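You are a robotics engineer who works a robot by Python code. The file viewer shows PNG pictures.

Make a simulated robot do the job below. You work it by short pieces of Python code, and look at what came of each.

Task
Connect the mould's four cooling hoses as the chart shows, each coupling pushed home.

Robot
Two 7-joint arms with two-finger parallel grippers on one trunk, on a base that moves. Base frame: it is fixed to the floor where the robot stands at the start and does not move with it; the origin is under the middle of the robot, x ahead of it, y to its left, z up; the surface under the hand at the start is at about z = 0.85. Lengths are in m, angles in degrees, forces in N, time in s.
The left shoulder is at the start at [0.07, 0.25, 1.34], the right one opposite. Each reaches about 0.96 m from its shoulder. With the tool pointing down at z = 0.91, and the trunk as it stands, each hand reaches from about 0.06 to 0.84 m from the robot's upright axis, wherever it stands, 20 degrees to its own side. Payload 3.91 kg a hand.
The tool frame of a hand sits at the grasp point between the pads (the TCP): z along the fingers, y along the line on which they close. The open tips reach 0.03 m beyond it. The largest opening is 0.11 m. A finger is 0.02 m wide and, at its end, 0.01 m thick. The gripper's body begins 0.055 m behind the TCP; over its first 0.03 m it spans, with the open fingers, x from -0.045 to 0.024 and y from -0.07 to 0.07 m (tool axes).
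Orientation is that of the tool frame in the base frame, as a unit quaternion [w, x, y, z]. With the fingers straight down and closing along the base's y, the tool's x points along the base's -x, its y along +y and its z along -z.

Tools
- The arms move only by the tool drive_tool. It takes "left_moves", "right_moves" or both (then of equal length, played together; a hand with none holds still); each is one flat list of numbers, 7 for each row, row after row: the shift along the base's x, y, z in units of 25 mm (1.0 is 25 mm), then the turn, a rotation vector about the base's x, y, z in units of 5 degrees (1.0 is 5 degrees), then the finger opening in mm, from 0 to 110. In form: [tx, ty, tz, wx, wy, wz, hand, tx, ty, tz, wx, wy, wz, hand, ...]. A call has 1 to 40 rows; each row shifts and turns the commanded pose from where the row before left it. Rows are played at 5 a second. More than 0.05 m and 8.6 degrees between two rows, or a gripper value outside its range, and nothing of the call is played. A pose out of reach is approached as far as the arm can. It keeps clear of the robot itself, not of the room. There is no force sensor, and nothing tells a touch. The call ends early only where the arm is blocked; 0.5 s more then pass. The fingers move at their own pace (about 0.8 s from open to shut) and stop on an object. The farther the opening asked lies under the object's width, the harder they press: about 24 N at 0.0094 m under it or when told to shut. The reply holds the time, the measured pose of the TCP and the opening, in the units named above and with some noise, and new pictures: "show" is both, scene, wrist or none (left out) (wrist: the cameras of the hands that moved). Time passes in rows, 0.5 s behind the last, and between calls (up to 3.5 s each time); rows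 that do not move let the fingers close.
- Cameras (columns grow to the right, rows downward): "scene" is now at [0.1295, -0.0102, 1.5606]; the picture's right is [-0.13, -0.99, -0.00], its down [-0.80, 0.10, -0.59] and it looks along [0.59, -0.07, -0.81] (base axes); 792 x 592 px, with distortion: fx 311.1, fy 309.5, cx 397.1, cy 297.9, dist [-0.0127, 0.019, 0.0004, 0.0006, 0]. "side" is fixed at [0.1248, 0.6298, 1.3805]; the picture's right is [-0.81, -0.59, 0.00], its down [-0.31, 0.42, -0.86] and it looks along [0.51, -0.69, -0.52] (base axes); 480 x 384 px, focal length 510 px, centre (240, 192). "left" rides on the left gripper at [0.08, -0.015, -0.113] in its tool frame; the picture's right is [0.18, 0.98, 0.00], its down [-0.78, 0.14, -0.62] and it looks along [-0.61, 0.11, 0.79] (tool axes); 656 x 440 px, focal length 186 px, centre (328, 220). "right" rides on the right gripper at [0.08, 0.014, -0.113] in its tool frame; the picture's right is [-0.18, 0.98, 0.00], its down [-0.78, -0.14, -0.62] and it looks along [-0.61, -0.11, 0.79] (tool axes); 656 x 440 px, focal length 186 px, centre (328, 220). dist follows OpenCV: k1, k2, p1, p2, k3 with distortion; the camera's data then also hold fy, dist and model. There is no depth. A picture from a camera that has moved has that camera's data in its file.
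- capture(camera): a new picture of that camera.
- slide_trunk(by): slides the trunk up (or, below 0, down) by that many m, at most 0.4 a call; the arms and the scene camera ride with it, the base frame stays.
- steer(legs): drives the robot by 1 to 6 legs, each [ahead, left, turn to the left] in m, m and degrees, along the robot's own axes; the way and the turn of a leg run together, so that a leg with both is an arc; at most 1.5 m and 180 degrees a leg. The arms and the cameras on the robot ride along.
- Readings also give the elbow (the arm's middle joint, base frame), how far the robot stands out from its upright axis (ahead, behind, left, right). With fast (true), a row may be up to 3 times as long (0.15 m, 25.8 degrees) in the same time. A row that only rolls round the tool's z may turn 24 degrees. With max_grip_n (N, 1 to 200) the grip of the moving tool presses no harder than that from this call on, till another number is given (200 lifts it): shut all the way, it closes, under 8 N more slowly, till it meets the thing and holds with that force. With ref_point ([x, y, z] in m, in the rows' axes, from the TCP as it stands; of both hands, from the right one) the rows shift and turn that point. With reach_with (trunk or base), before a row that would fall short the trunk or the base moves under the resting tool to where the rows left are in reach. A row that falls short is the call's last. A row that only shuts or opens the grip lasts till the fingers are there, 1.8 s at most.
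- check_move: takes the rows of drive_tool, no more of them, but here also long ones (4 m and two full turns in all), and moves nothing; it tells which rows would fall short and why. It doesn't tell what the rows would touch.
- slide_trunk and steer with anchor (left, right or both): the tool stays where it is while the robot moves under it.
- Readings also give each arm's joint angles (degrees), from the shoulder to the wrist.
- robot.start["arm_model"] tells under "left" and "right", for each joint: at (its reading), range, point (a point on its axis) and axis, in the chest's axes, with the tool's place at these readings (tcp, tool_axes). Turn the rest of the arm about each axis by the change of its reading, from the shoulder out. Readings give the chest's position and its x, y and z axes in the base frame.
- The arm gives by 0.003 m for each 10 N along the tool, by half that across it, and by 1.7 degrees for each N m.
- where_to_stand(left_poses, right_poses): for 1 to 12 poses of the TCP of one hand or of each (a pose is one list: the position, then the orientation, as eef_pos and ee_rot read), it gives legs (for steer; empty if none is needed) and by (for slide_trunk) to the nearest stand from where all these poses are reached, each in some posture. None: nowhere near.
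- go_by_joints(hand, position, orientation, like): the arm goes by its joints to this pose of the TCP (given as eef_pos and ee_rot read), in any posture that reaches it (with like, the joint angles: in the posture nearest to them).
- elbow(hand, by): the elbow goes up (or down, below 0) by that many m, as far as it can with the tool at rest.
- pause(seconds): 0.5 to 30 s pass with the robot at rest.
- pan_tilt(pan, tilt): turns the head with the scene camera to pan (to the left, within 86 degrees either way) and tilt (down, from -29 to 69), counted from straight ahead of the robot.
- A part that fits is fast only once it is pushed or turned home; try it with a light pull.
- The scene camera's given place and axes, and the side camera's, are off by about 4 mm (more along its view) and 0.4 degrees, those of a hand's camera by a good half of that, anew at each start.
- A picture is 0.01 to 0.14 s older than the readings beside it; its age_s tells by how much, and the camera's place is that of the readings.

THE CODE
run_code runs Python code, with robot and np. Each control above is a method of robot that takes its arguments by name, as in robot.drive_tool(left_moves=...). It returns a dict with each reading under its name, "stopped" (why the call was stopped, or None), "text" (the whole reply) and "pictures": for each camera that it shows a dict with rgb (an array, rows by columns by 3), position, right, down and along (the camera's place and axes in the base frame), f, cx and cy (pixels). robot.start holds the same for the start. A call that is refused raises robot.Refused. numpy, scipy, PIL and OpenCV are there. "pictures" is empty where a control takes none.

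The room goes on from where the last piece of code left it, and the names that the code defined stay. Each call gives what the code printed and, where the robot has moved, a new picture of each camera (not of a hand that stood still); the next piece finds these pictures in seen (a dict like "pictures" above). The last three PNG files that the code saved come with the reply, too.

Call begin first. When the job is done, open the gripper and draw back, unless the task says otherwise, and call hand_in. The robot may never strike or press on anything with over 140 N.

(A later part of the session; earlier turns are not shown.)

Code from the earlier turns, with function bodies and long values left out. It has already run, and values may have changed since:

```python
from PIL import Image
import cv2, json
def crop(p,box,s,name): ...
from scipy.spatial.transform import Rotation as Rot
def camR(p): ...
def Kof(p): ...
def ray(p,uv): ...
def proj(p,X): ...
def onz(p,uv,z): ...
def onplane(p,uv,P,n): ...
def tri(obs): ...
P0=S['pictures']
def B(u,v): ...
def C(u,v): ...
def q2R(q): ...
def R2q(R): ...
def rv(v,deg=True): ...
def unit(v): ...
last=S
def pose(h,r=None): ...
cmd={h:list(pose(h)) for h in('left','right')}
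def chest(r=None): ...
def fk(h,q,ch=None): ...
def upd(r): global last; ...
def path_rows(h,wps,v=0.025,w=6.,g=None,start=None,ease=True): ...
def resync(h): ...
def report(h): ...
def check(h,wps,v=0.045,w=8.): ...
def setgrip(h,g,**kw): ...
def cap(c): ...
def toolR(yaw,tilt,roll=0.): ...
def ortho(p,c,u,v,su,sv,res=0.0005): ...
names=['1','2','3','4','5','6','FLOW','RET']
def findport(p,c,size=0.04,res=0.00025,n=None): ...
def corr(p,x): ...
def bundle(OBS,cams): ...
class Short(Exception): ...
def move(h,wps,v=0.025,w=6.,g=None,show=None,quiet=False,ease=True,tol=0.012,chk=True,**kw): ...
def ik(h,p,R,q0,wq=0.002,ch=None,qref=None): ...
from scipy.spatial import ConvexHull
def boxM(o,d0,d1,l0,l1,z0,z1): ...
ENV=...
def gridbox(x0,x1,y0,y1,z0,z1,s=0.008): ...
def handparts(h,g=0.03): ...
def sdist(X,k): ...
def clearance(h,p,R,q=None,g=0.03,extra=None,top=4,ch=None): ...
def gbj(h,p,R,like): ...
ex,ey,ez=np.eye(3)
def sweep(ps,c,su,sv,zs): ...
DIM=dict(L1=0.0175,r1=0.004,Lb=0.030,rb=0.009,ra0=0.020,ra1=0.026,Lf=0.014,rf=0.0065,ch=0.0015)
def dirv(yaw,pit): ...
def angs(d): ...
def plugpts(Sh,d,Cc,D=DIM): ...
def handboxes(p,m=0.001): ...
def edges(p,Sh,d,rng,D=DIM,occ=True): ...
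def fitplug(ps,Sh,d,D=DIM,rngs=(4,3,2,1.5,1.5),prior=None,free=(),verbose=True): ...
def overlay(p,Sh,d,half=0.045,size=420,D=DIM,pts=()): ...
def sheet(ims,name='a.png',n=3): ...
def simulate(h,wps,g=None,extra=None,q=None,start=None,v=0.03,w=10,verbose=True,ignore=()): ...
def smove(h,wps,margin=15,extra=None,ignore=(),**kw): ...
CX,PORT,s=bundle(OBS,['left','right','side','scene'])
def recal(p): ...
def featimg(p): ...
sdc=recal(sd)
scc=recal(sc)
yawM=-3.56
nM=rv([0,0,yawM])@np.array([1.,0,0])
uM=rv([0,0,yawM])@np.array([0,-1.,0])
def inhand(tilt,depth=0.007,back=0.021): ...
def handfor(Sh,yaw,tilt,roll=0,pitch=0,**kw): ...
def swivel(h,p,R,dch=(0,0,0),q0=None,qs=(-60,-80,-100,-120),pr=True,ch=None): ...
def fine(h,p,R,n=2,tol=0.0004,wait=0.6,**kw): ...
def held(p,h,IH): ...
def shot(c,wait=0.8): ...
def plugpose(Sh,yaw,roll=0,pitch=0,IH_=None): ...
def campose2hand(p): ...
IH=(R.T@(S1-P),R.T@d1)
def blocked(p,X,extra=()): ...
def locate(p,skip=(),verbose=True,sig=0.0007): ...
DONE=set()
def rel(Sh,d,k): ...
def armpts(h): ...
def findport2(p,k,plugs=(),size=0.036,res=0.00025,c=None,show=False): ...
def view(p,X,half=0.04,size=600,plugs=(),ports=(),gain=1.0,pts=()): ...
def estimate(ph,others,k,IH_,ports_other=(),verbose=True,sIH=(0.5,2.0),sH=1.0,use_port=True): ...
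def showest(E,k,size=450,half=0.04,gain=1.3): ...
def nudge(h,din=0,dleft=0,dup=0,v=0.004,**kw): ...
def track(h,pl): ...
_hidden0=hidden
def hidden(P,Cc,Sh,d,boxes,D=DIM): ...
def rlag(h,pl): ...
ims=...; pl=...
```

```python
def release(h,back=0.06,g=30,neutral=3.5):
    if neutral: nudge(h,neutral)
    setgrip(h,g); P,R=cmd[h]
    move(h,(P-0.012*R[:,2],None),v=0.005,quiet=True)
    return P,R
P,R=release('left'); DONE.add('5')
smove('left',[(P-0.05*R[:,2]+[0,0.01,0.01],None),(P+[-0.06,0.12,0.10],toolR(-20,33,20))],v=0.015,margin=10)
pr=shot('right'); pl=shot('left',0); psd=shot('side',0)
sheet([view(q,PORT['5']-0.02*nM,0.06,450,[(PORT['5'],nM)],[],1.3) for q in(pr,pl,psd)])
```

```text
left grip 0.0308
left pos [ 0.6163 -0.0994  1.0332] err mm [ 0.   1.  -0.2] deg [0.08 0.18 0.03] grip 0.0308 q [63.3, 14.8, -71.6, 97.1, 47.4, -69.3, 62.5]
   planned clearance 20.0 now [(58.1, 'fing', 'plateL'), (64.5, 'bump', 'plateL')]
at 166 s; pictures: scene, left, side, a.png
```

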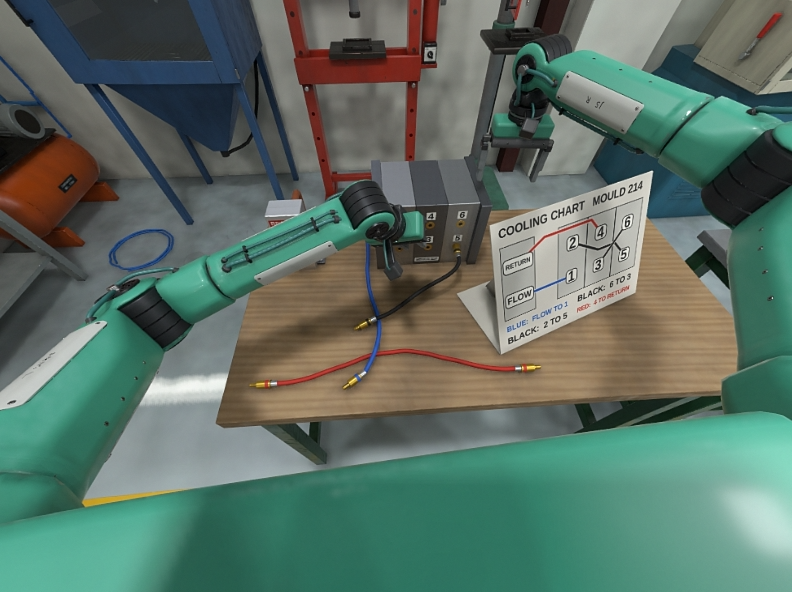

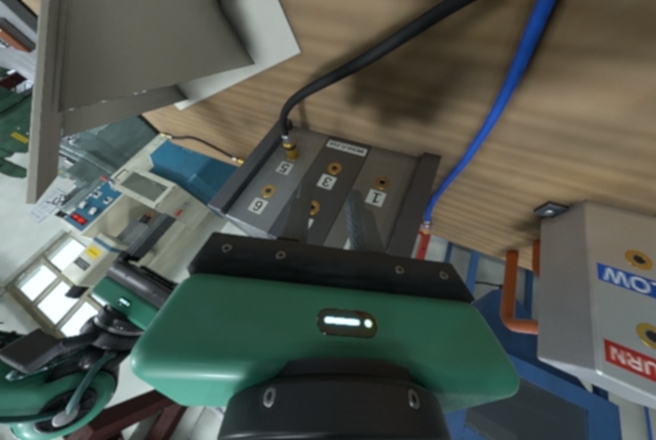

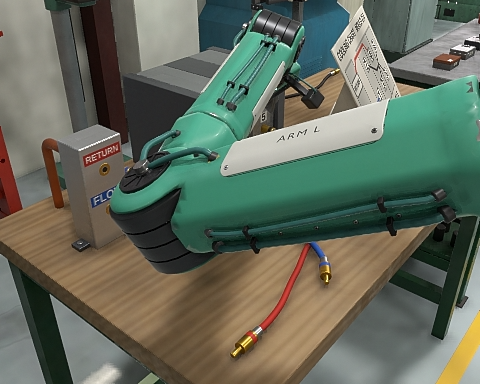

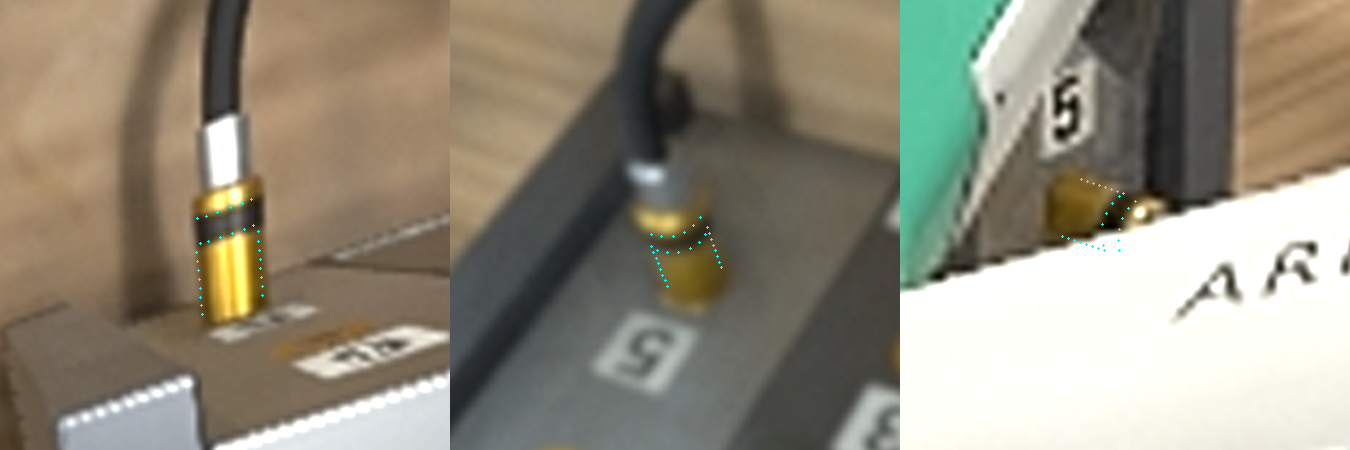

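```python
smove('left',[(np.array([0.52,0.05,1.18]),toolR(-30,33,0)),(np.array([0.45,0.15,1.30]),toolR(-40,40,0))],g=40)
smove('right',[(np.array([0.735,-0.34,1.22]),None),(np.array([0.55,-0.38,1.29]),toolR(0,20)),(np.array([0.45,-0.35,1.30]),toolR(-50,20))],extra=armpts('left'))
pr=shot('right'); pl=shot('left',0); psd=shot('side',0)
print(last['stands out'])
crop(P0['side'],(300,150,480,384),4,'a.png')
for uv in [(440,338),(461,305)]: print(onz(sdc,uv,0.0))
print(onz(scc,(322,465),0),onz(scc,(585,430),0))
```

```text
left pos [0.4505 0.1497 1.3   ] err mm [ 0.5 -0.3  0. ] deg [ 0.14  0.22 -0.2 ] grip 0.0397 q [85.6, 51.4, -49.4, 135.5, 87.1, -88.9, 42.5]
   planned clearance 70.7 now [(230.3, 'fing', 'plateL'), (237.8, 'fing', 'mould')]
right pos [ 0.4497 -0.3516  1.2993] err mm [-0.3 -1.6 -0.7] deg [-0.12  0.09 -0.24] grip 0.1099 q [120.1, 66.1, -89.6, 125.3, -83.2, 112.0, -73.5]
   planned clearance 58.2 now [(138.7, 'fing', 'board'), (145.6, 'fing', 'support')]
[0.512, 0.29, 0.636, 0.679]
[ 0.3168 -0.8133  0.    ]
[ 0.305  -1.0254  0.    ]
[0.3792 0.2974 0.    ] [ 0.3678 -0.9336  0.    ]
at 177 s; pictures: scene, right, left, side, a.png
```

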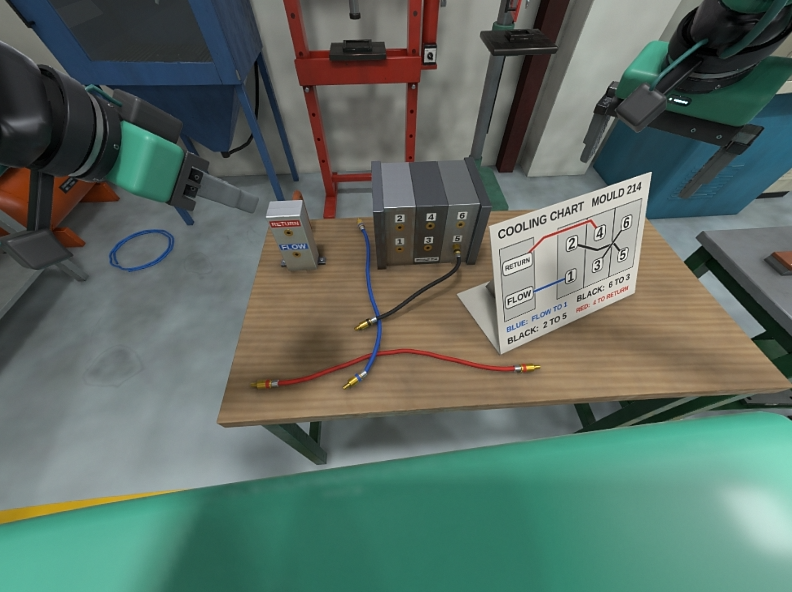

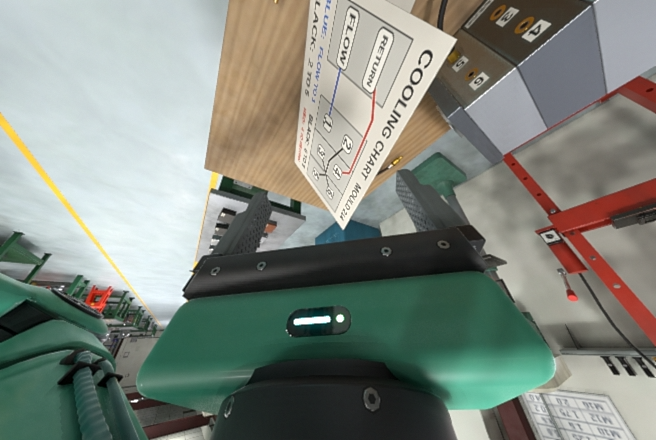

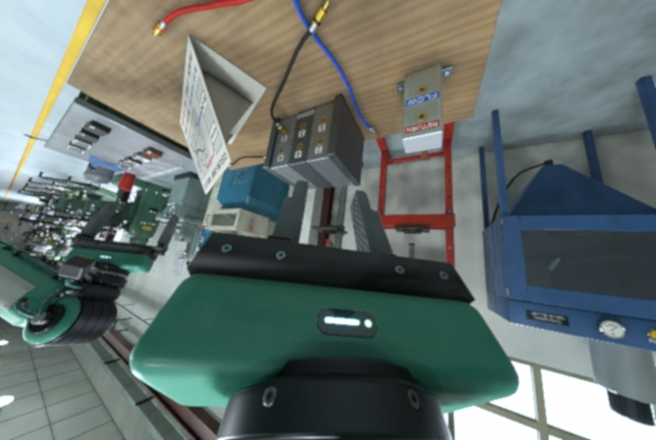

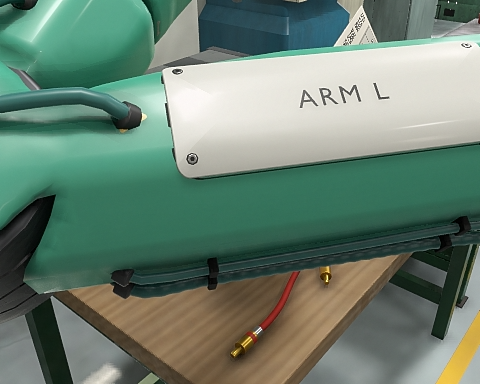

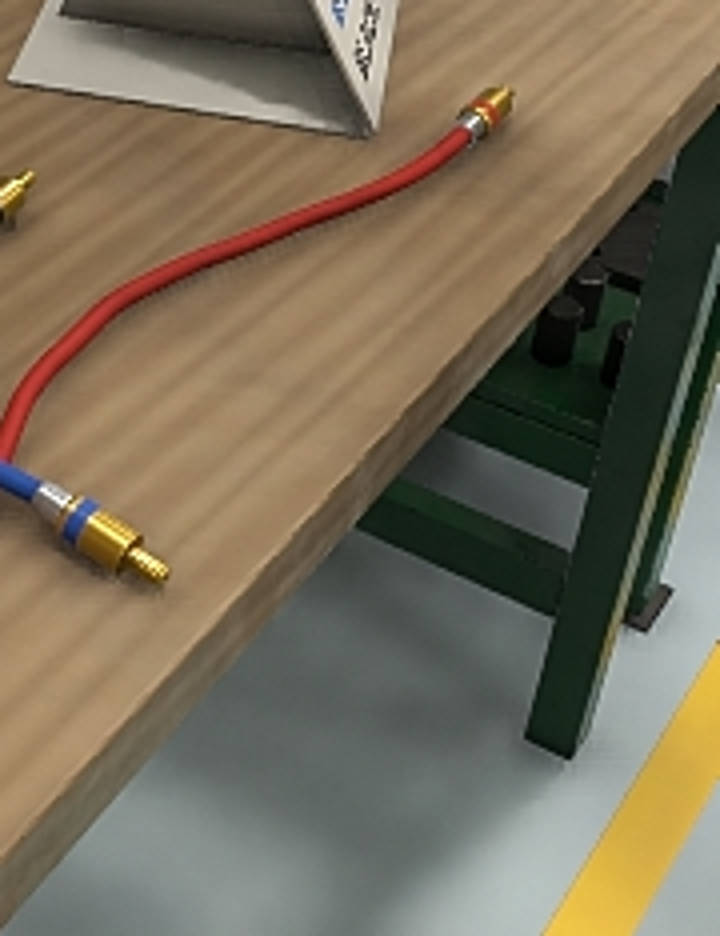

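```python
def steer(legs,**kw):
    r=upd(robot.steer(legs=legs,**kw)); resync('left'); resync('right')
    print(r['robot x, y, heading'],r['chest position'],r['left_eef_pos'],r['right_eef_pos'],r['stands out']); return r
r=steer([[-0.05,-0.66,0],[0,0,20]])
r=upd(robot.pan_tilt(pan=-25,tilt=48))
```

```text
[-0.0466, -0.6628, 20.1] [-0.0463, -0.6661, 1.2826] [0.3214, -0.3688, 1.2993] [0.4958, -0.8394, 1.2996] [0.512, 0.29, 0.635, 0.68]
at 183 s; pictures: scene, right, left, side
```

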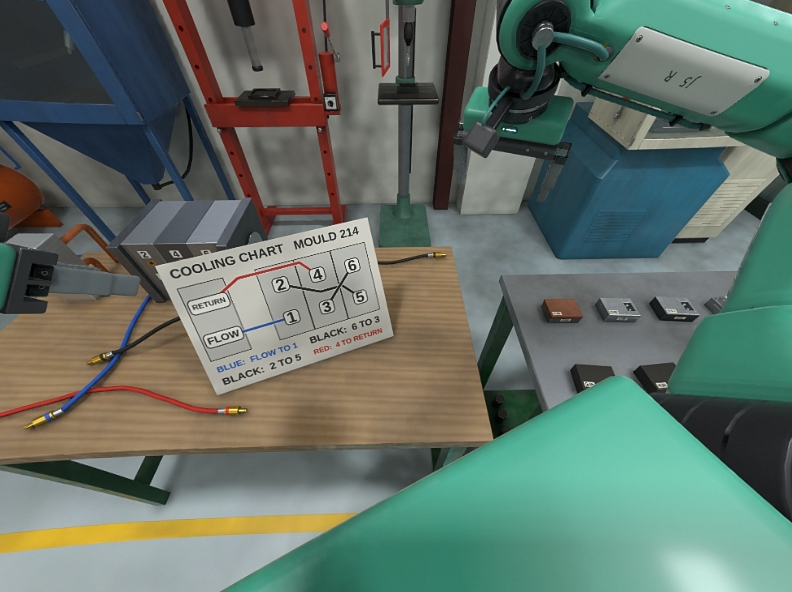

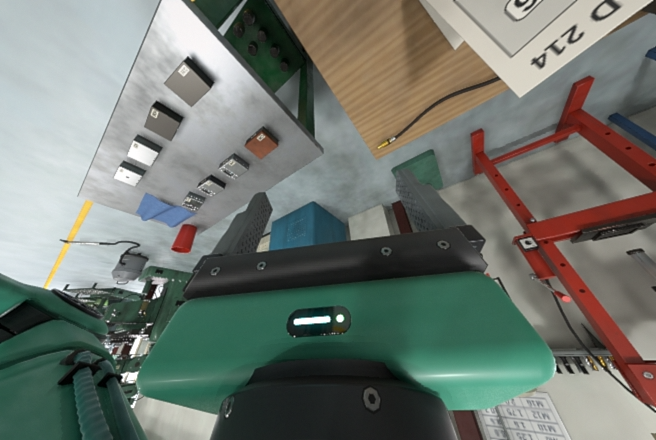

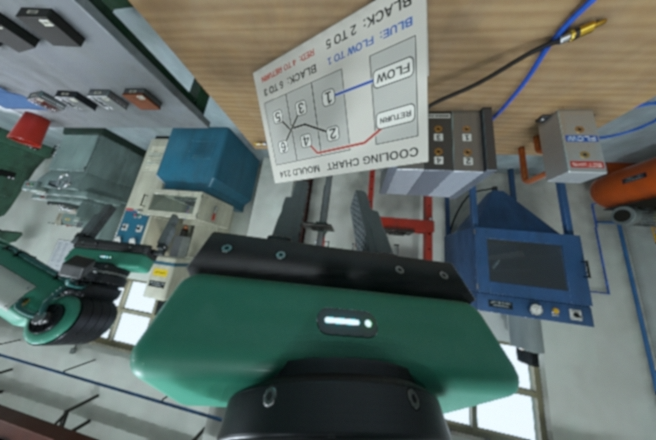

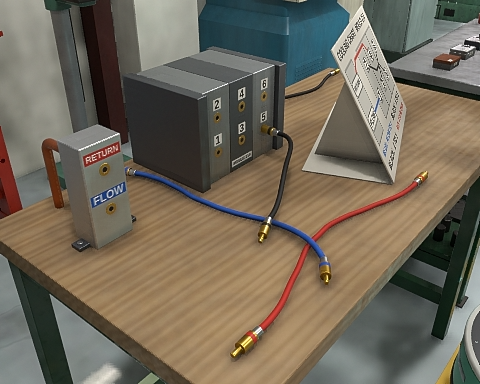

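```python
ENV['table2']=np.array([[x,y,z] for x,y in[(0.24,-0.98),(0.80,-1.0),(0.76,-2.0),(0.2,-2.0)] for z in(0.7,0.90)]); HULL={k:ConvexHull(v).equations for k,v in ENV.items()}
psc=shot('scene',0.5); pl=shot('left',0)
print('frame check: chart top right',proj(psc,[0.683,-0.647,1.116]),'top left',proj(psc,[0.555,-0.237,1.116]))
ShB=np.array([0.829,-0.860,0.860]); 
wp=[(np.array([0.68,-0.85,1.20]),toolR(-75,5,10)),(np.array([0.80,-0.85,1.02]),toolR(-90,0,10)),(np.array([0.829,-0.845,0.93]),toolR(-91,0,5))]
wp=[(np.array([0.68,-0.85,1.20]),toolR(-75,5,-10)),(np.array([0.80,-0.85,1.02]),toolR(-90,0,-10)),(np.array([0.829,-0.845,0.93]),toolR(-91,0,-5))]
print(wp[-1][1][:,2])
simulate('right',wp+[(np.array([0.829,-0.845,0.883]),toolR(-91,0,-5))],g=0.05)
check('right',wp+[(np.array([0.829,-0.845,0.883]),toolR(-91,0,-5))])
```

```text
frame check: chart top right [371.3141 214.5592] top left [155.1377 263.7587]
[ 0.0871 -0.0015 -0.9962]
  sim [ 0.68 -0.85  1.2 ] q [105.  61. -96.  94. -92.  92. -52.] ikerr 0.0 [(142.3, ('cam', 'support')), (144.8, ('body', 'board')), (150.3, ('cam', 'board'))]
  sim [ 0.8  -0.85  1.02] q [ 88.  49. -99.  65. -93.  72. -52.] ikerr 0.0 [(99.9, ('cam', 'board')), (112.1, ('cam', 'support')), (134.0, ('fing', 'table'))]
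  sim [ 0.829 -0.845  0.93 ] q [ 79.  38. -97.  43. -88.  70. -63.] ikerr 0.0 [(46.5, ('fing', 'table')), (108.6, ('bump', 'table2')), (120.4, ('cam', 'board'))]
  sim [ 0.829 -0.845  0.883] q [ 75.  35. -97.  37. -87.  66. -65.] ikerr 0.0 [(-0.5, ('fing', 'table')), (81.3, ('body', 'table')), (86.5, ('bump', 'table'))]
16 rows: every row is in reach
at 184 s; pictures: scene, side
```

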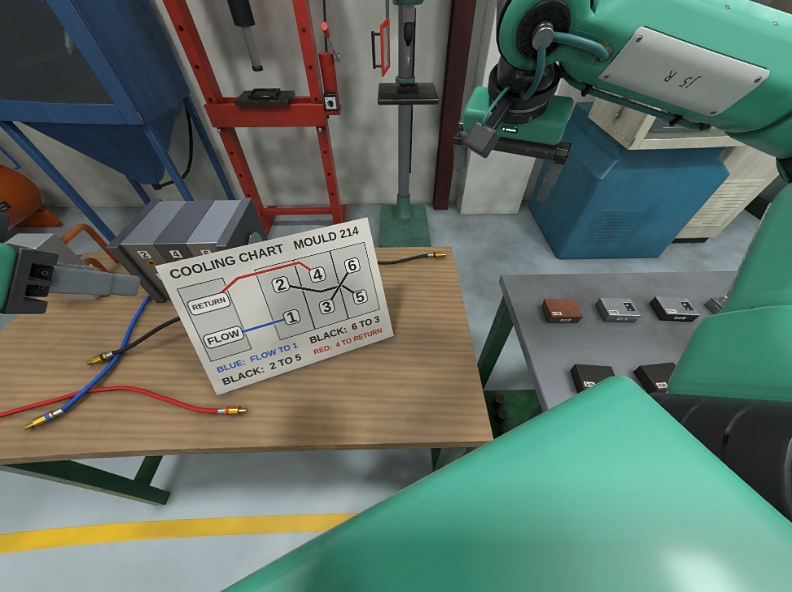

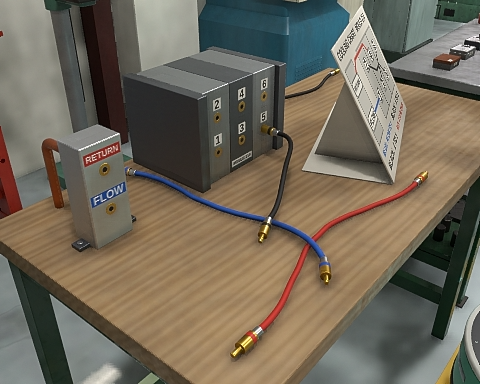

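```python
def stand(x,y,hd,z): return np.array([x,y,z]),rv([0,0,hd])
ins=handfor(PORT['6'],yawM,33,48)
for st in [(0,0.1,0,1.28),(0,0.25,0,1.28),(0,0.35,0,1.28),(0,0.35,0,1.38),(0,0.3,-15,1.28)]:
    ch=stand(*st); print(st)
    for q,m,e in swivel('right',*ins,ch=ch,q0=[75,25,-95,100,-150,80,-40],pr=False,qs=(-40,-60,-80,-100,-120)):
        print('  ',q.round(0),round(m),round(e,2),[c for c in clearance('right',*ins,q,ch=ch,top=12) if c[1] in('fore','upper')][:1])
pk=handfor(ShB,-91,33,pitch=3); simulate('right',[(np.array([0.68,-0.85,1.20]),toolR(-75,15)),(pk[0]+[0,0,0.1],pk[1]),pk],g=0.04)
```

```text
(0, 0.1, 0, 1.28)
   [  38.   27.  -40.   96. -193.  103. -168.] -29 0.0 [(16.2, 'fore', 'board')]
   [  51.   36.  -60.   96. -177.  105. -153.] -13 0.0 [(3.3, 'fore', 'board')]
   [  65.   40.  -80.   96. -163.  103. -140.] 1 0.0 [(0.7, 'fore', 'board')]
   [  79.   40. -100.   96. -152.   98. -129.] 12 0.0 [(3.9, 'fore', 'board')]
   [  93.   36. -120.   96. -140.   91. -118.] 24 0.0 [(8.7, 'fore', 'board')]
(0, 0.25, 0, 1.28)
   [  38.   45.  -40.   95. -179.   91. -165.] -15 0.0 [(44.5, 'fore', 'board')]
   [  51.   52.  -60.   95. -169.   89. -154.] -5 0.0 [(36.7, 'fore', 'board')]
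   [  65.   55.  -80.   95. -161.   87. -145.] 3 0.0 [(31.6, 'fore', 'board')]
   [  79.   55. -100.   95. -154.   84. -136.] 10 0.0 [(33.3, 'fore', 'board')]
   [  93.   52. -120.   95. -148.   79. -128.] 16 0.0 [(35.5, 'fore', 'board')]
(0, 0.35, 0, 1.28)
   [  38.   54.  -40.   90. -172.   79. -166.] -8 0.0 []
   [  51.   60.  -60.   90. -165.   77. -156.] -1 0.0 [(65.6, 'fore', 'board')]
   [  65.   62.  -80.   90. -159.   75. -149.] 5 0.0 [(61.8, 'fore', 'board')]
   [  79.   62. -100.   90. -154.   72. -142.] 10 0.0 [(60.1, 'fore', 'board')]
   [  93.   60. -120.   90. -150.   68. -135.] 14 0.0 [(62.3, 'fore', 'board')]
(0, 0.35, 0, 1.38)
   [  32.   49.  -40.   81. -179.   71. -161.] -15 0.0 []
   [  43.   54.  -60.   81. -172.   70. -151.] -8 0.0 []
   [  56.   57.  -80.   81. -166.   68. -142.] -2 0.0 [(69.4, 'fore', 'board')]
   [  69.   57. -100.   81. -161.   66. -134.] 3 0.0 [(66.5, 'fore', 'board')]
   [  82.   54. -120.   81. -155.   63. -126.] 9 0.0 [(67.4, 'fore', 'board')]
(0, 0.3, -15, 1.28)
   [  46.   25.  -40.   79. -186.   81. -178.] -22 0.0 []
   [  56.   32.  -60.   79. -174.   81. -165.] -10 0.0 [(70.7, 'fore', 'board')]
   [  68.   36.  -80.   79. -163.   78. -154.] 1 0.0 [(60.5, 'fore', 'board')]
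   [  80.   36. -100.   79. -153.   74. -144.] 11 0.0 [(57.8, 'fore', 'board')]
   [  92.   32. -120.   79. -144.   68. -134.] 20 0.0 [(61.7, 'fore', 'board')]
  sim [ 0.68 -0.85  1.2 ] q [106.  55. -99.  89. -93. 104. -53.] ikerr 0.0 [(116.1, ('cam', 'support')), (133.5, ('body', 'board')), (135.0, ('cam', 'board'))]
  sim [ 0.83  -0.83   0.982] q [  83.   19. -109.   24. -105.   92.  -61.] ikerr 0.0 [(54.9, ('cam', 'board')), (62.3, ('wrist', 'board')), (66.3, ('fore', 'board'))]
  sim [ 0.83  -0.83   0.882] q [  72.   10. -108.    6. -105.   81.  -66.] ikerr 1.17 [(1.2, ('fing', 'table')), (47.3, ('fore', 'board')), (60.3, ('cam', 'table'))]
at 184 s; pictures: none, as the robot has not moved
```

```python
smove('right',wp[:2],g=50); q1=shot('right')
smove('right',(np.array([0.829,-0.85,0.935]),toolR(-91,0,0))); q2=shot('right')
sheet([view(q,ShB,0.06,500,[(ShB,dirv(-91,0))]) for q in(q1,q2)])
ShB,dB=fitplug([q1,q2],ShB,dirv(-91,2),rngs=(6,4,3,2,1.5),prior=lambda S_,d_:np.array([((S_-0.026*d_)[2]-0.8595)*1000*0.5]))
sheet([view(q,ShB,0.06,500,[(ShB,dB)]) for q in(q1,q2)],'b.png')
```

```text
right pos [ 0.7984 -0.849   1.0181] err mm [-1.6  1.  -1.9] deg [-0.15  0.1  -0.09] grip 0.05 q [87.7, 50.0, -97.8, 67.3, -94.1, 72.7, -50.8]
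   planned clearance 99.9 now [(116.6, 'cam', 'board'), (132.1, 'fing', 'table')]
right pos [ 0.8276 -0.8494  0.933 ] err mm [-1.4  0.6 -2. ] deg [0.16 0.16 0.03] grip 0.05 q [79.2, 37.0, -95.8, 40.0, -86.0, 75.2, -65.8]
   planned clearance 54.3 now [(52.2, 'fing', 'table'), (105.7, 'bump', 'table2')]
Sh [ 0.831  -0.8549  0.8595] yaw,pitch [-93.9   0.3] n [53, 48] rms 0.5 sd [0.1  0.28 0.61 0.52 1.08] {}
at 191 s; pictures: scene, right, side, a.png, b.png
```

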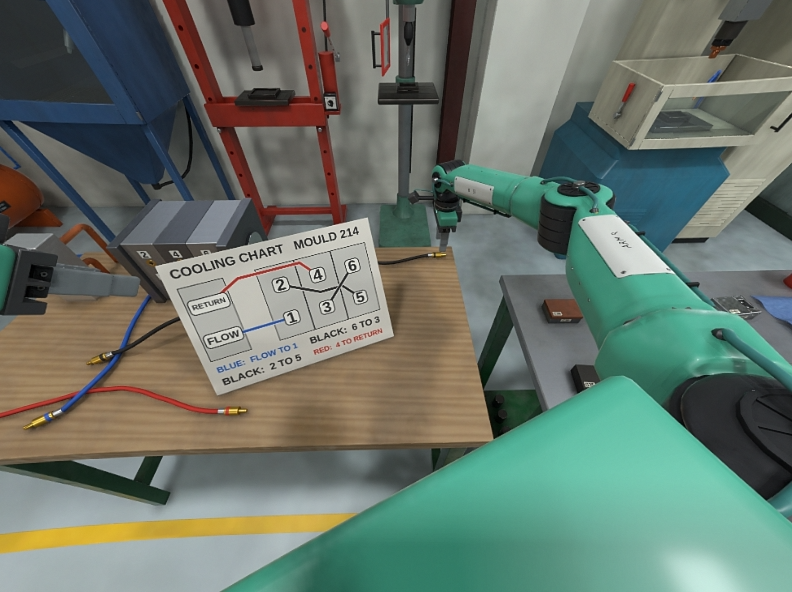

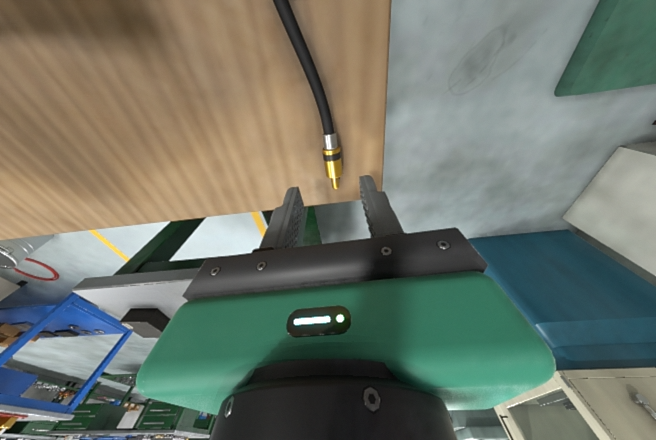

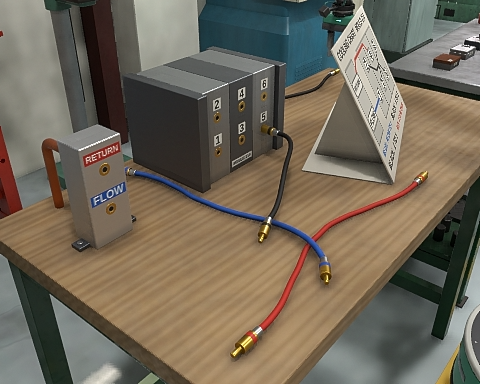

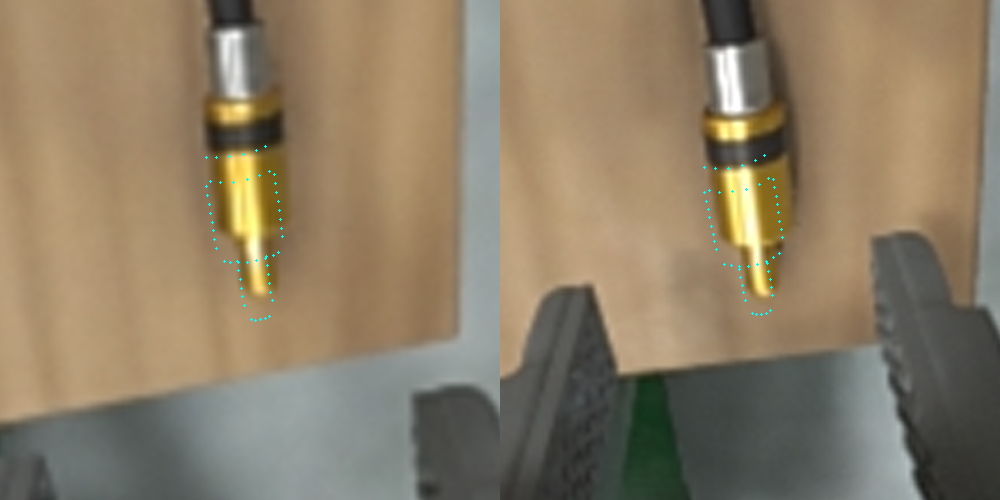

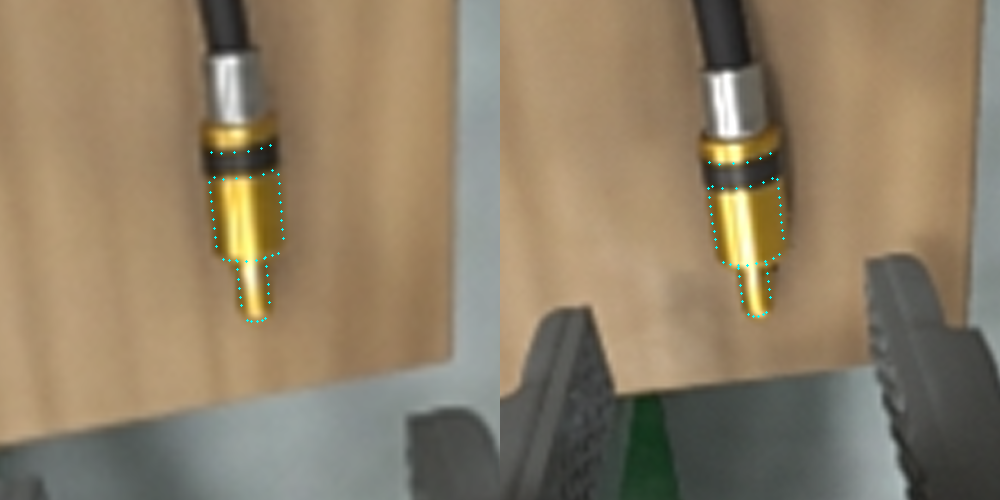

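```python
def meas(h,wait=0.5):
    p=shot(h,wait); return 0.6*p[h+'_pose'][0]+0.4*(pose(h)[0]+EOFF[h]),p
EOFF={'left':np.zeros(3),'right':np.zeros(3)}
def descend(h,P,R,hover=0.012,v=0.006):
    """go to hover above P, measure the standing error, then go down with it taken out"""
    move(h,(P+[0,0,hover],R),v=0.012,quiet=True); m,p=meas(h); b=np.clip(cmd[h][0]-m,-0.003,0.003)
    move(h,(P+b*0.8,R),v=v,quiet=True,ease=False); m,p=meas(h); print(h,'at grasp, error mm',((m-P)*1000).round(1),'bias',(b*1000).round(1)); return p
P=ShB-0.015*dB; P[2]=0.8828; R=toolR(-93.9,0)
q3=descend('right',P,R)
setgrip('right',0); q4=shot('right',0.5)
move('right',(cmd['right'][0]+[-0.005,0,0.05],None),v=0.012); q5=shot('right',0.5)
Pq,Rq=q4['right_pose']; IHr=(Rq.T@(ShB-Pq),Rq.T@dB)
sheet([view(q,held(q,'right',IHr)[0],0.05,400,[held(q,'right',IHr)]) for q in(q3,q4,q5)])
```

```text
right at grasp, error mm [0.5 0.5 0.3] bias [ 1.1 -1.4  0.2]
right grip 0.0168
right pos [ 0.8263 -0.8385  0.9307] err mm [-1.6  2.5 -2.3] deg [-0.16  0.17 -0.15] grip 0.0168 q [79.0, 36.3, -95.7, 40.2, -86.6, 75.4, -61.7]
at 198 s; pictures: scene, right, side, a.png
```

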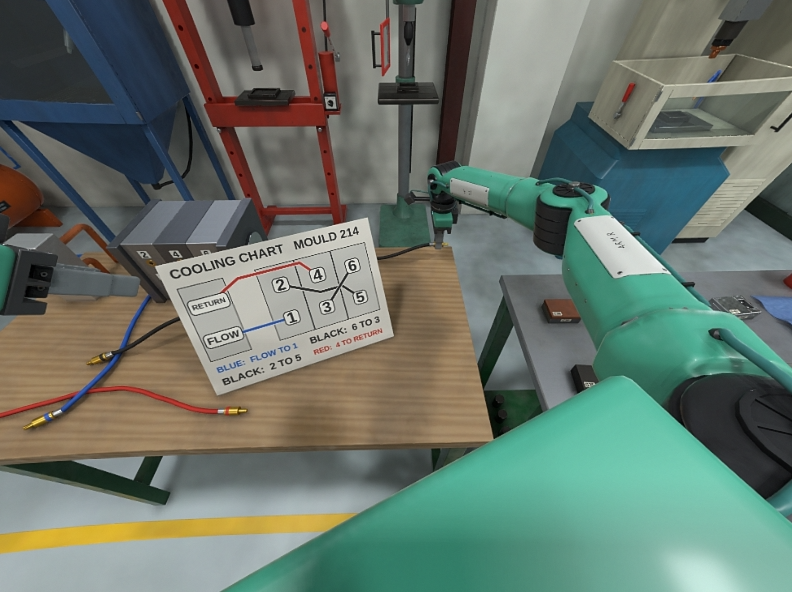

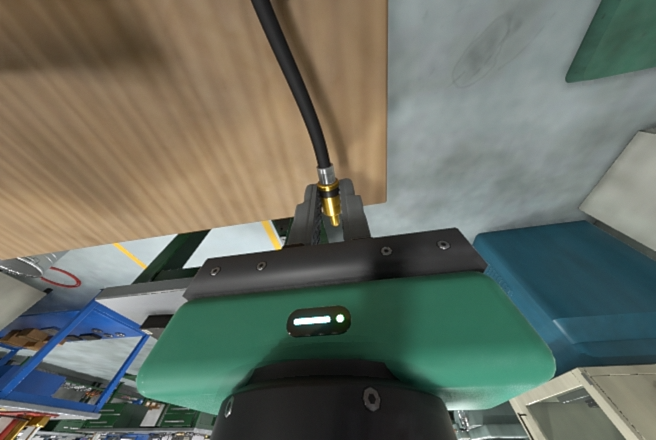

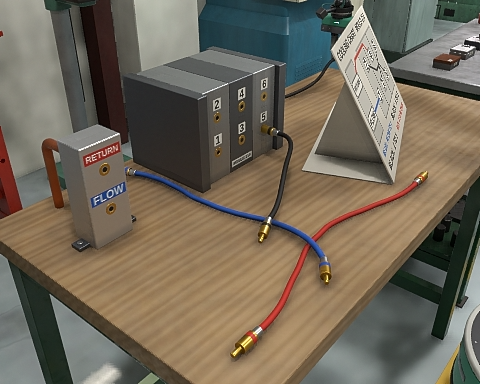

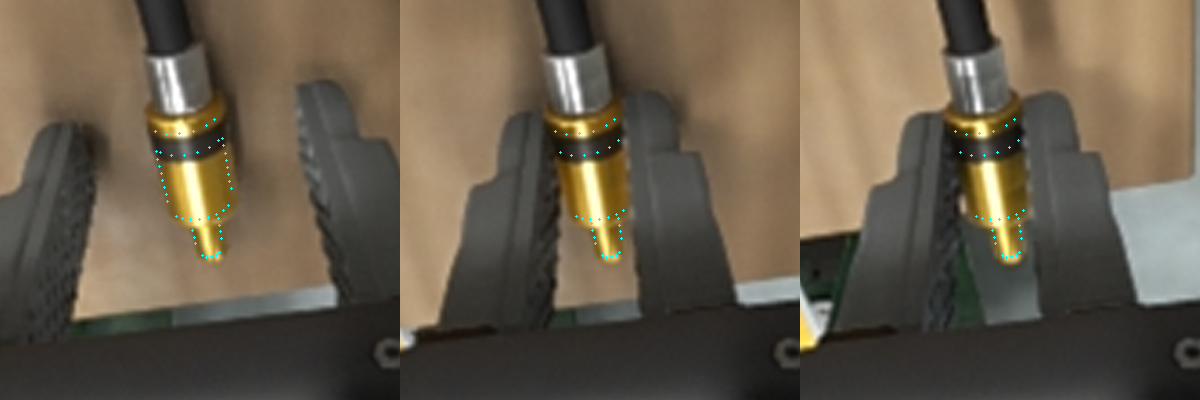

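```python
smove('right',[(np.array([0.80,-0.85,1.05]),None),(np.array([0.76,-0.87,1.20]),None),(np.array([0.70,-0.87,1.28]),None)],v=0.012)
r=upd(robot.pause(seconds=2))
```

```text
right pos [ 0.6967 -0.8673  1.2812] err mm [-3.3  2.7  1.2] deg [-0.23  0.25 -0.15] grip 0.0168 q [110.4, 56.3, -92.3, 79.1, -81.6, 106.7, -41.9]
   planned clearance 75.7 now [(151.6, 'cam', 'support'), (184.9, 'body', 'board')]
at 209 s; pictures: scene, right, side
```

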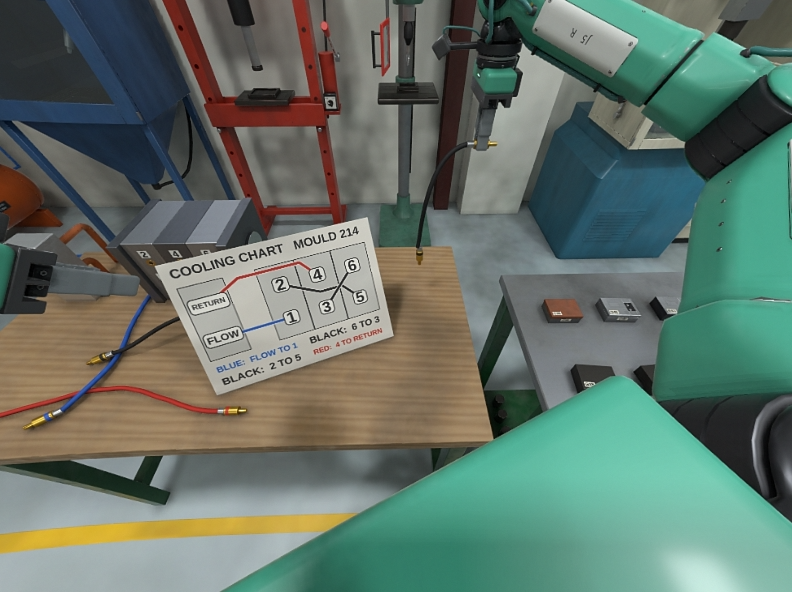

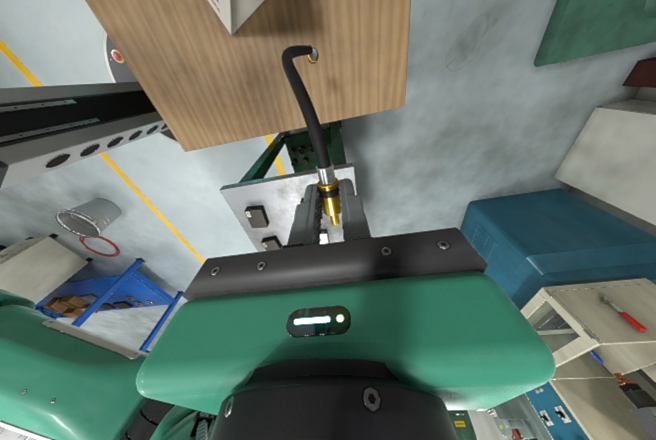

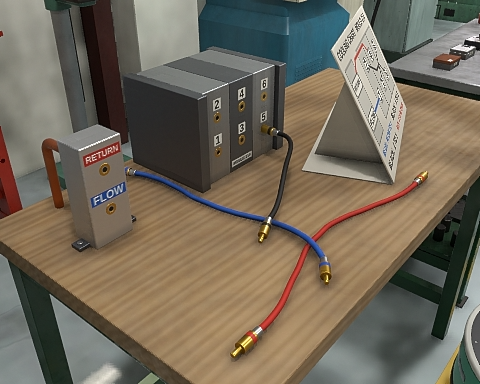

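```python
wp=[(np.array([0.58,-0.90,1.26]),toolR(-90,0,-8)),(np.array([0.44,-0.88,1.25]),toolR(-80,0,-12)),(np.array([0.41,-0.80,1.25]),toolR(-72,0,-15))]
simulate('right',wp)
smove('right',wp,v=0.015)
r=steer([[0,0,-20]])
```

```text
sim [ 0.58 -0.9   1.26] q [112.  74. -91. 109. -84. 103. -34.] ikerr 0.0 [(162.6, ('cam', 'support')), (190.3, ('body', 'board')), (203.7, ('fing', 'board'))]
  sim [ 0.44 -0.88  1.25] q [116.  82. -87. 135. -78. 103. -27.] ikerr 0.0 [(216.7, ('fing', 'board')), (222.6, ('body', 'board')), (229.4, ('fing', 'support'))]
  sim [ 0.41 -0.8   1.25] q [116.  71. -86. 139. -77.  97. -18.] ikerr 0.0 [(302.7, ('fing', 'board')), (314.7, ('fing', 'support')), (317.0, ('body', 'board'))]
right pos [ 0.4084 -0.7974  1.2498] err mm [-1.6  2.6 -0.2] deg [-0.16  0.26 -0.29] grip 0.0168 q [115.1, 70.3, -85.2, 140.3, -76.8, 97.2, -16.6]
   planned clearance 162.6 now [(300.1, 'fing', 'board'), (311.1, 'fing', 'support')]
[-0.0499, -0.6673, 0.4] [-0.0459, -0.6665, 1.2875] [0.4002, -0.5126, 1.2998] [0.3349, -0.9458, 1.2496] [0.49, 0.29, 0.636, 0.689]
at 221 s; pictures: scene, right, left, side
```

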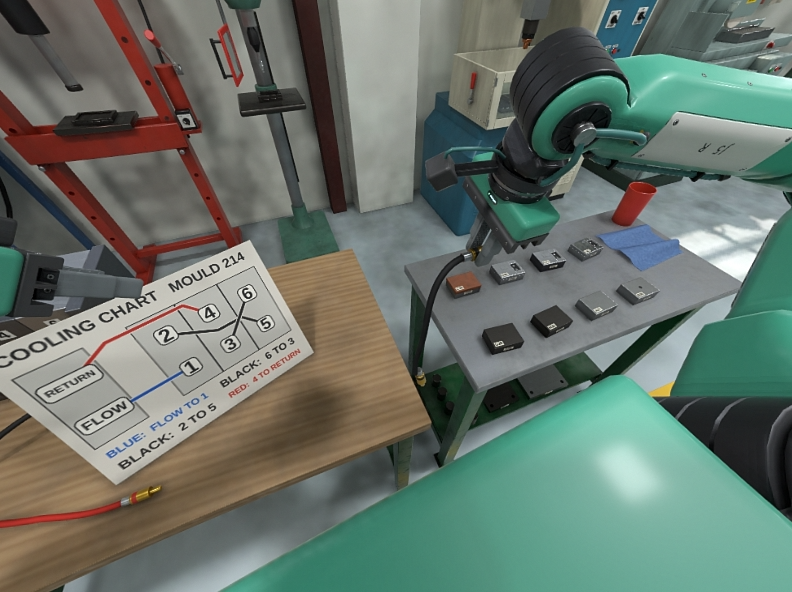

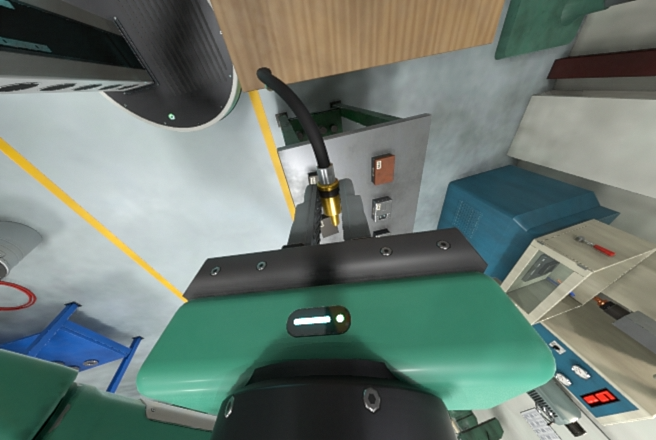

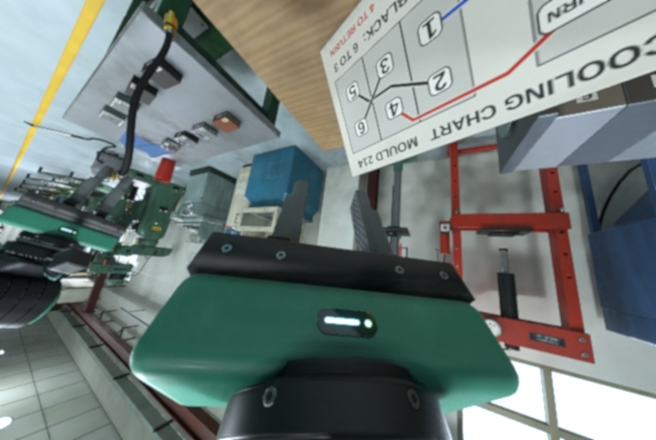

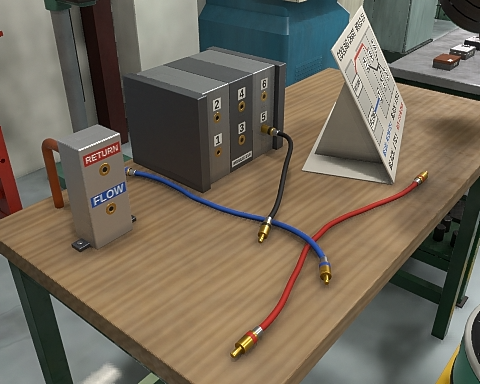

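```python
r=steer([[0.052,0.655,0]])
r=upd(robot.pan_tilt(pan=-7,tilt=55))
pl=shot('left'); psc=shot('scene',0); psd=shot('side',0); pr=shot('right',0)
for k in names:
    o=findport2(pl,k); o2=findport2(psc,k)
    print(k,None if o is None else (o[2][:2].round(1),round(o[1],2)),None if o2 is None else (o2[2][:2].round(1),round(o2[1],2)))
```

```text
[-0.0034, -0.0112, 0.2] [0.0033, -0.0086, 1.2875] [0.4493, 0.1426, 1.2991] [0.3836, -0.289, 1.2499] [0.49, 0.29, 0.635, 0.69]
1 (array([  5.7, -22.7]), np.float64(0.96)) (array([0.2, 1. ]), np.float64(0.94))
2 (array([ 143.6, -339.5]), np.float64(0.96)) (array([0.2, 0.6]), np.float64(0.93))
3 (array([ 24. , -27.9]), np.float64(0.98)) (array([ 0.1, -0.1]), np.float64(0.9))
4 (array([-20.7,  22.9]), np.float64(0.98)) (array([0.3, 0.3]), np.float64(0.94))
5 (array([-0.5, 11.2]), np.float64(0.96)) (array([-27.3,  10.5]), np.float64(0.95))
6 (array([-22.1,   9.8]), np.float64(0.93)) (array([0.5, 0. ]), np.float64(0.9))
FLOW (array([0.6, 0.3]), np.float64(0.79)) (array([0. , 0.8]), np.float64(0.87))
RET (array([0.2, 0.3]), np.float64(0.8)) (array([-0.1,  0.6]), np.float64(0.9))
at 232 s; pictures: scene, right, left, side
```

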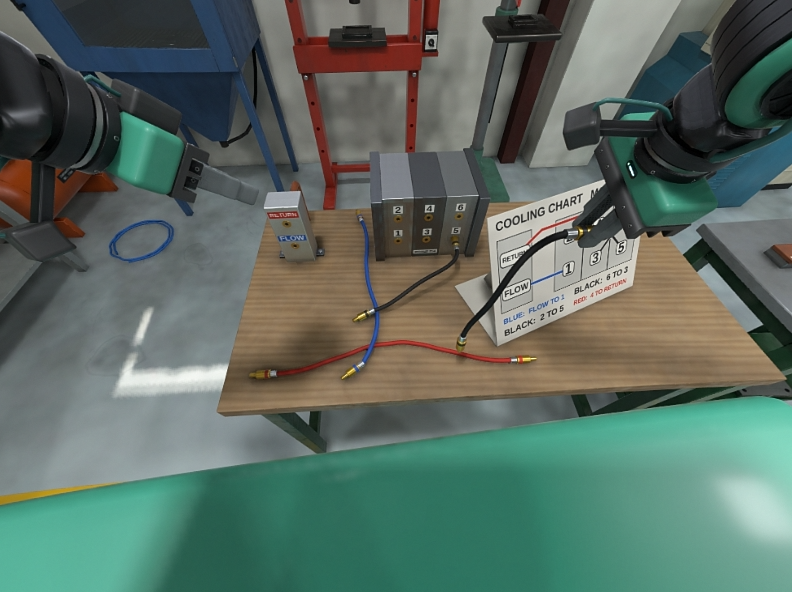

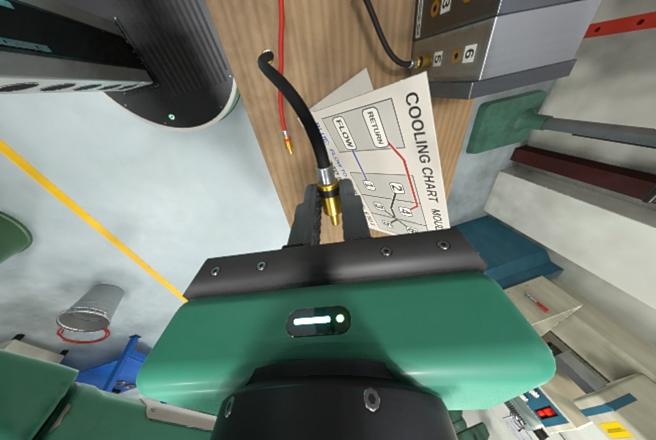

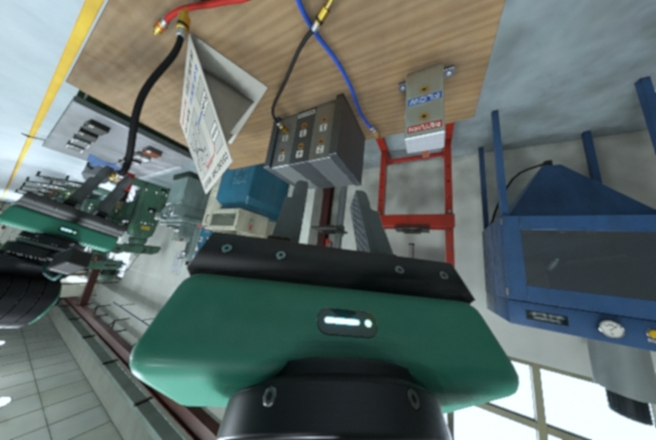

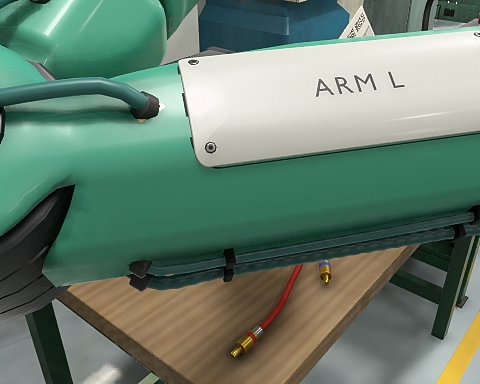

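```python
print(tri([(psc,(461,343)),(pl,(182,21))]),pose('right')[0])
def topmap(p,c=(0.60,-0.04),sx=0.62,sy=0.76,res=0.0007,z=0.858):
    im=ortho(p,[c[0],c[1],z],-ey,-ex,sy,sx,res).copy()
    for x in np.arange(0.3,1.0,0.05):
        v=int(round((c[0]+sx/2-x)/res)); cv2.line(im,(0,v),(12,v),(255,255,0),1); cv2.putText(im,'%.2f'%x,(14,v+4),0,0.4,(255,255,0))
        for y in np.arange(-0.5,0.4,0.05):
            u=int(round((c[1]+sy/2-y)/res)); cv2.drawMarker(im,(u,v),(255,255,255),cv2.MARKER_CROSS,5,1)
    for y in np.arange(-0.5,0.4,0.05):
        u=int(round((c[1]+sy/2-y)/res)); cv2.putText(im,'%.2f'%y,(u-16,im.shape[0]-5),0,0.4,(255,255,0))
    return im
Image.fromarray(topmap(psc)).save('a.png')
```

```text
(array([ 0.3793, -0.1726,  0.9527]), [2.0, 2.0]) [ 0.3833 -0.29    1.2492]
at 232 s; pictures: a.png
```

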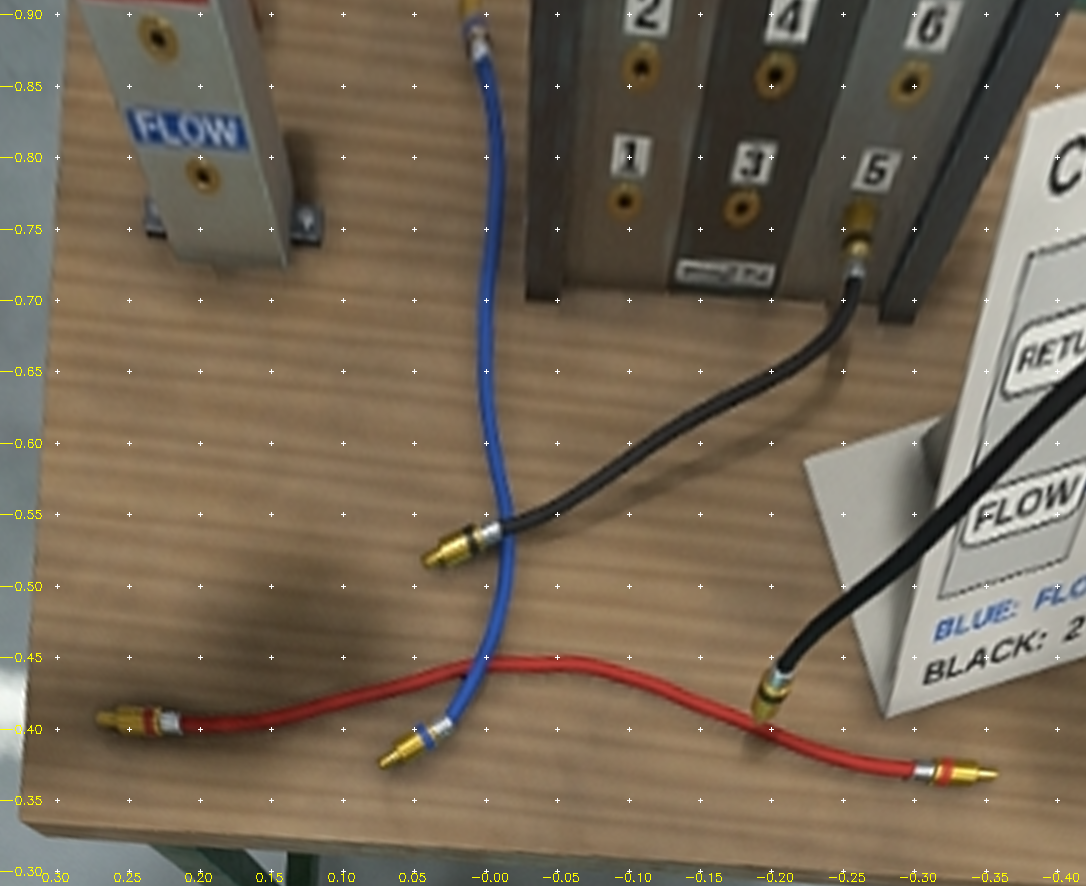

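```python
smove('left',[(np.array([0.55,0.45,1.28]),toolR(-10,45,0))])
wp=[(np.array([0.42,-0.12,1.24]),toolR(-90,0,-10)),(np.array([0.485,0.11,1.21]),toolR(-90,0,-3))]
wp2=[(np.array([0.485,0.10,1.175]),toolR(-90,0,0)),(np.array([0.485,0.05,1.13]),None),(np.array([0.485,-0.03,1.05]),None),(np.array([0.485,-0.10,0.95]),None),(np.array([0.485,-0.13,0.885]),None)]
simulate('right',wp+wp2,extra=armpts('left')); check('right',wp+wp2)
```

```text
left pos [0.5502 0.4521 1.2799] err mm [ 0.2  2.1 -0.1] deg [ 0.22  0.14 -0.1 ] grip 0.0397 q [66.9, 85.8, -44.1, 117.1, 82.8, -69.1, 21.9]
   planned clearance 211.7 now [(211.5, 'fing', 'manifold'), (246.5, 'fing', 'pipes')]
  sim [ 0.42 -0.12  1.24] q [112.  39. -87. 128. -77.  92.  -0.] ikerr 0.0 [(130.1, ('fing', 'board')), (144.5, ('body', 'support')), (146.3, ('fing', 'support'))]
  sim [0.485 0.11  1.21 ] q [106.   4. -90.  93. -77.  90.  -0.] ikerr 0.0 [(139.5, ('fore', 'support')), (150.0, ('body', 'board')), (152.2, ('bump', 'board'))]
  sim [0.485 0.1   1.175] q [103.   5. -92.  94. -77.  88.  -1.] ikerr 0.0 [(125.5, ('fore', 'support')), (150.3, ('upper', 'board')), (156.7, ('upper', 'support'))]
  sim [0.485 0.05  1.13 ] q [100.  12. -95. 102. -81.  85.  -1.] ikerr 0.0 [(108.2, ('fore', 'support')), (142.2, ('fore', 'board')), (150.2, ('upper', 'board'))]
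  sim [ 0.485 -0.03   1.05 ] q [  94.   23. -102.  110.  -90.   79.   -3.] ikerr 0.0 [(75.6, ('fore', 'board')), (83.9, ('fore', 'support')), (153.1, ('upper', 'board'))]
  sim [ 0.485 -0.1    0.95 ] q [  87.   31. -109.  111. -100.   72.   -7.] ikerr 0.0 [(36.8, ('fore', 'board')), (50.8, ('fore', 'support')), (69.3, ('fing', 'table'))]
  sim [ 0.485 -0.13   0.885] q [  82.   33. -113.  109. -106.   67.  -10.] ikerr 0.0 [(4.3, ('fing', 'table')), (15.2, ('fore', 'board')), (32.9, ('fore', 'support'))]
21 rows: every row is in reach
at 236 s; pictures: scene, left, side
```

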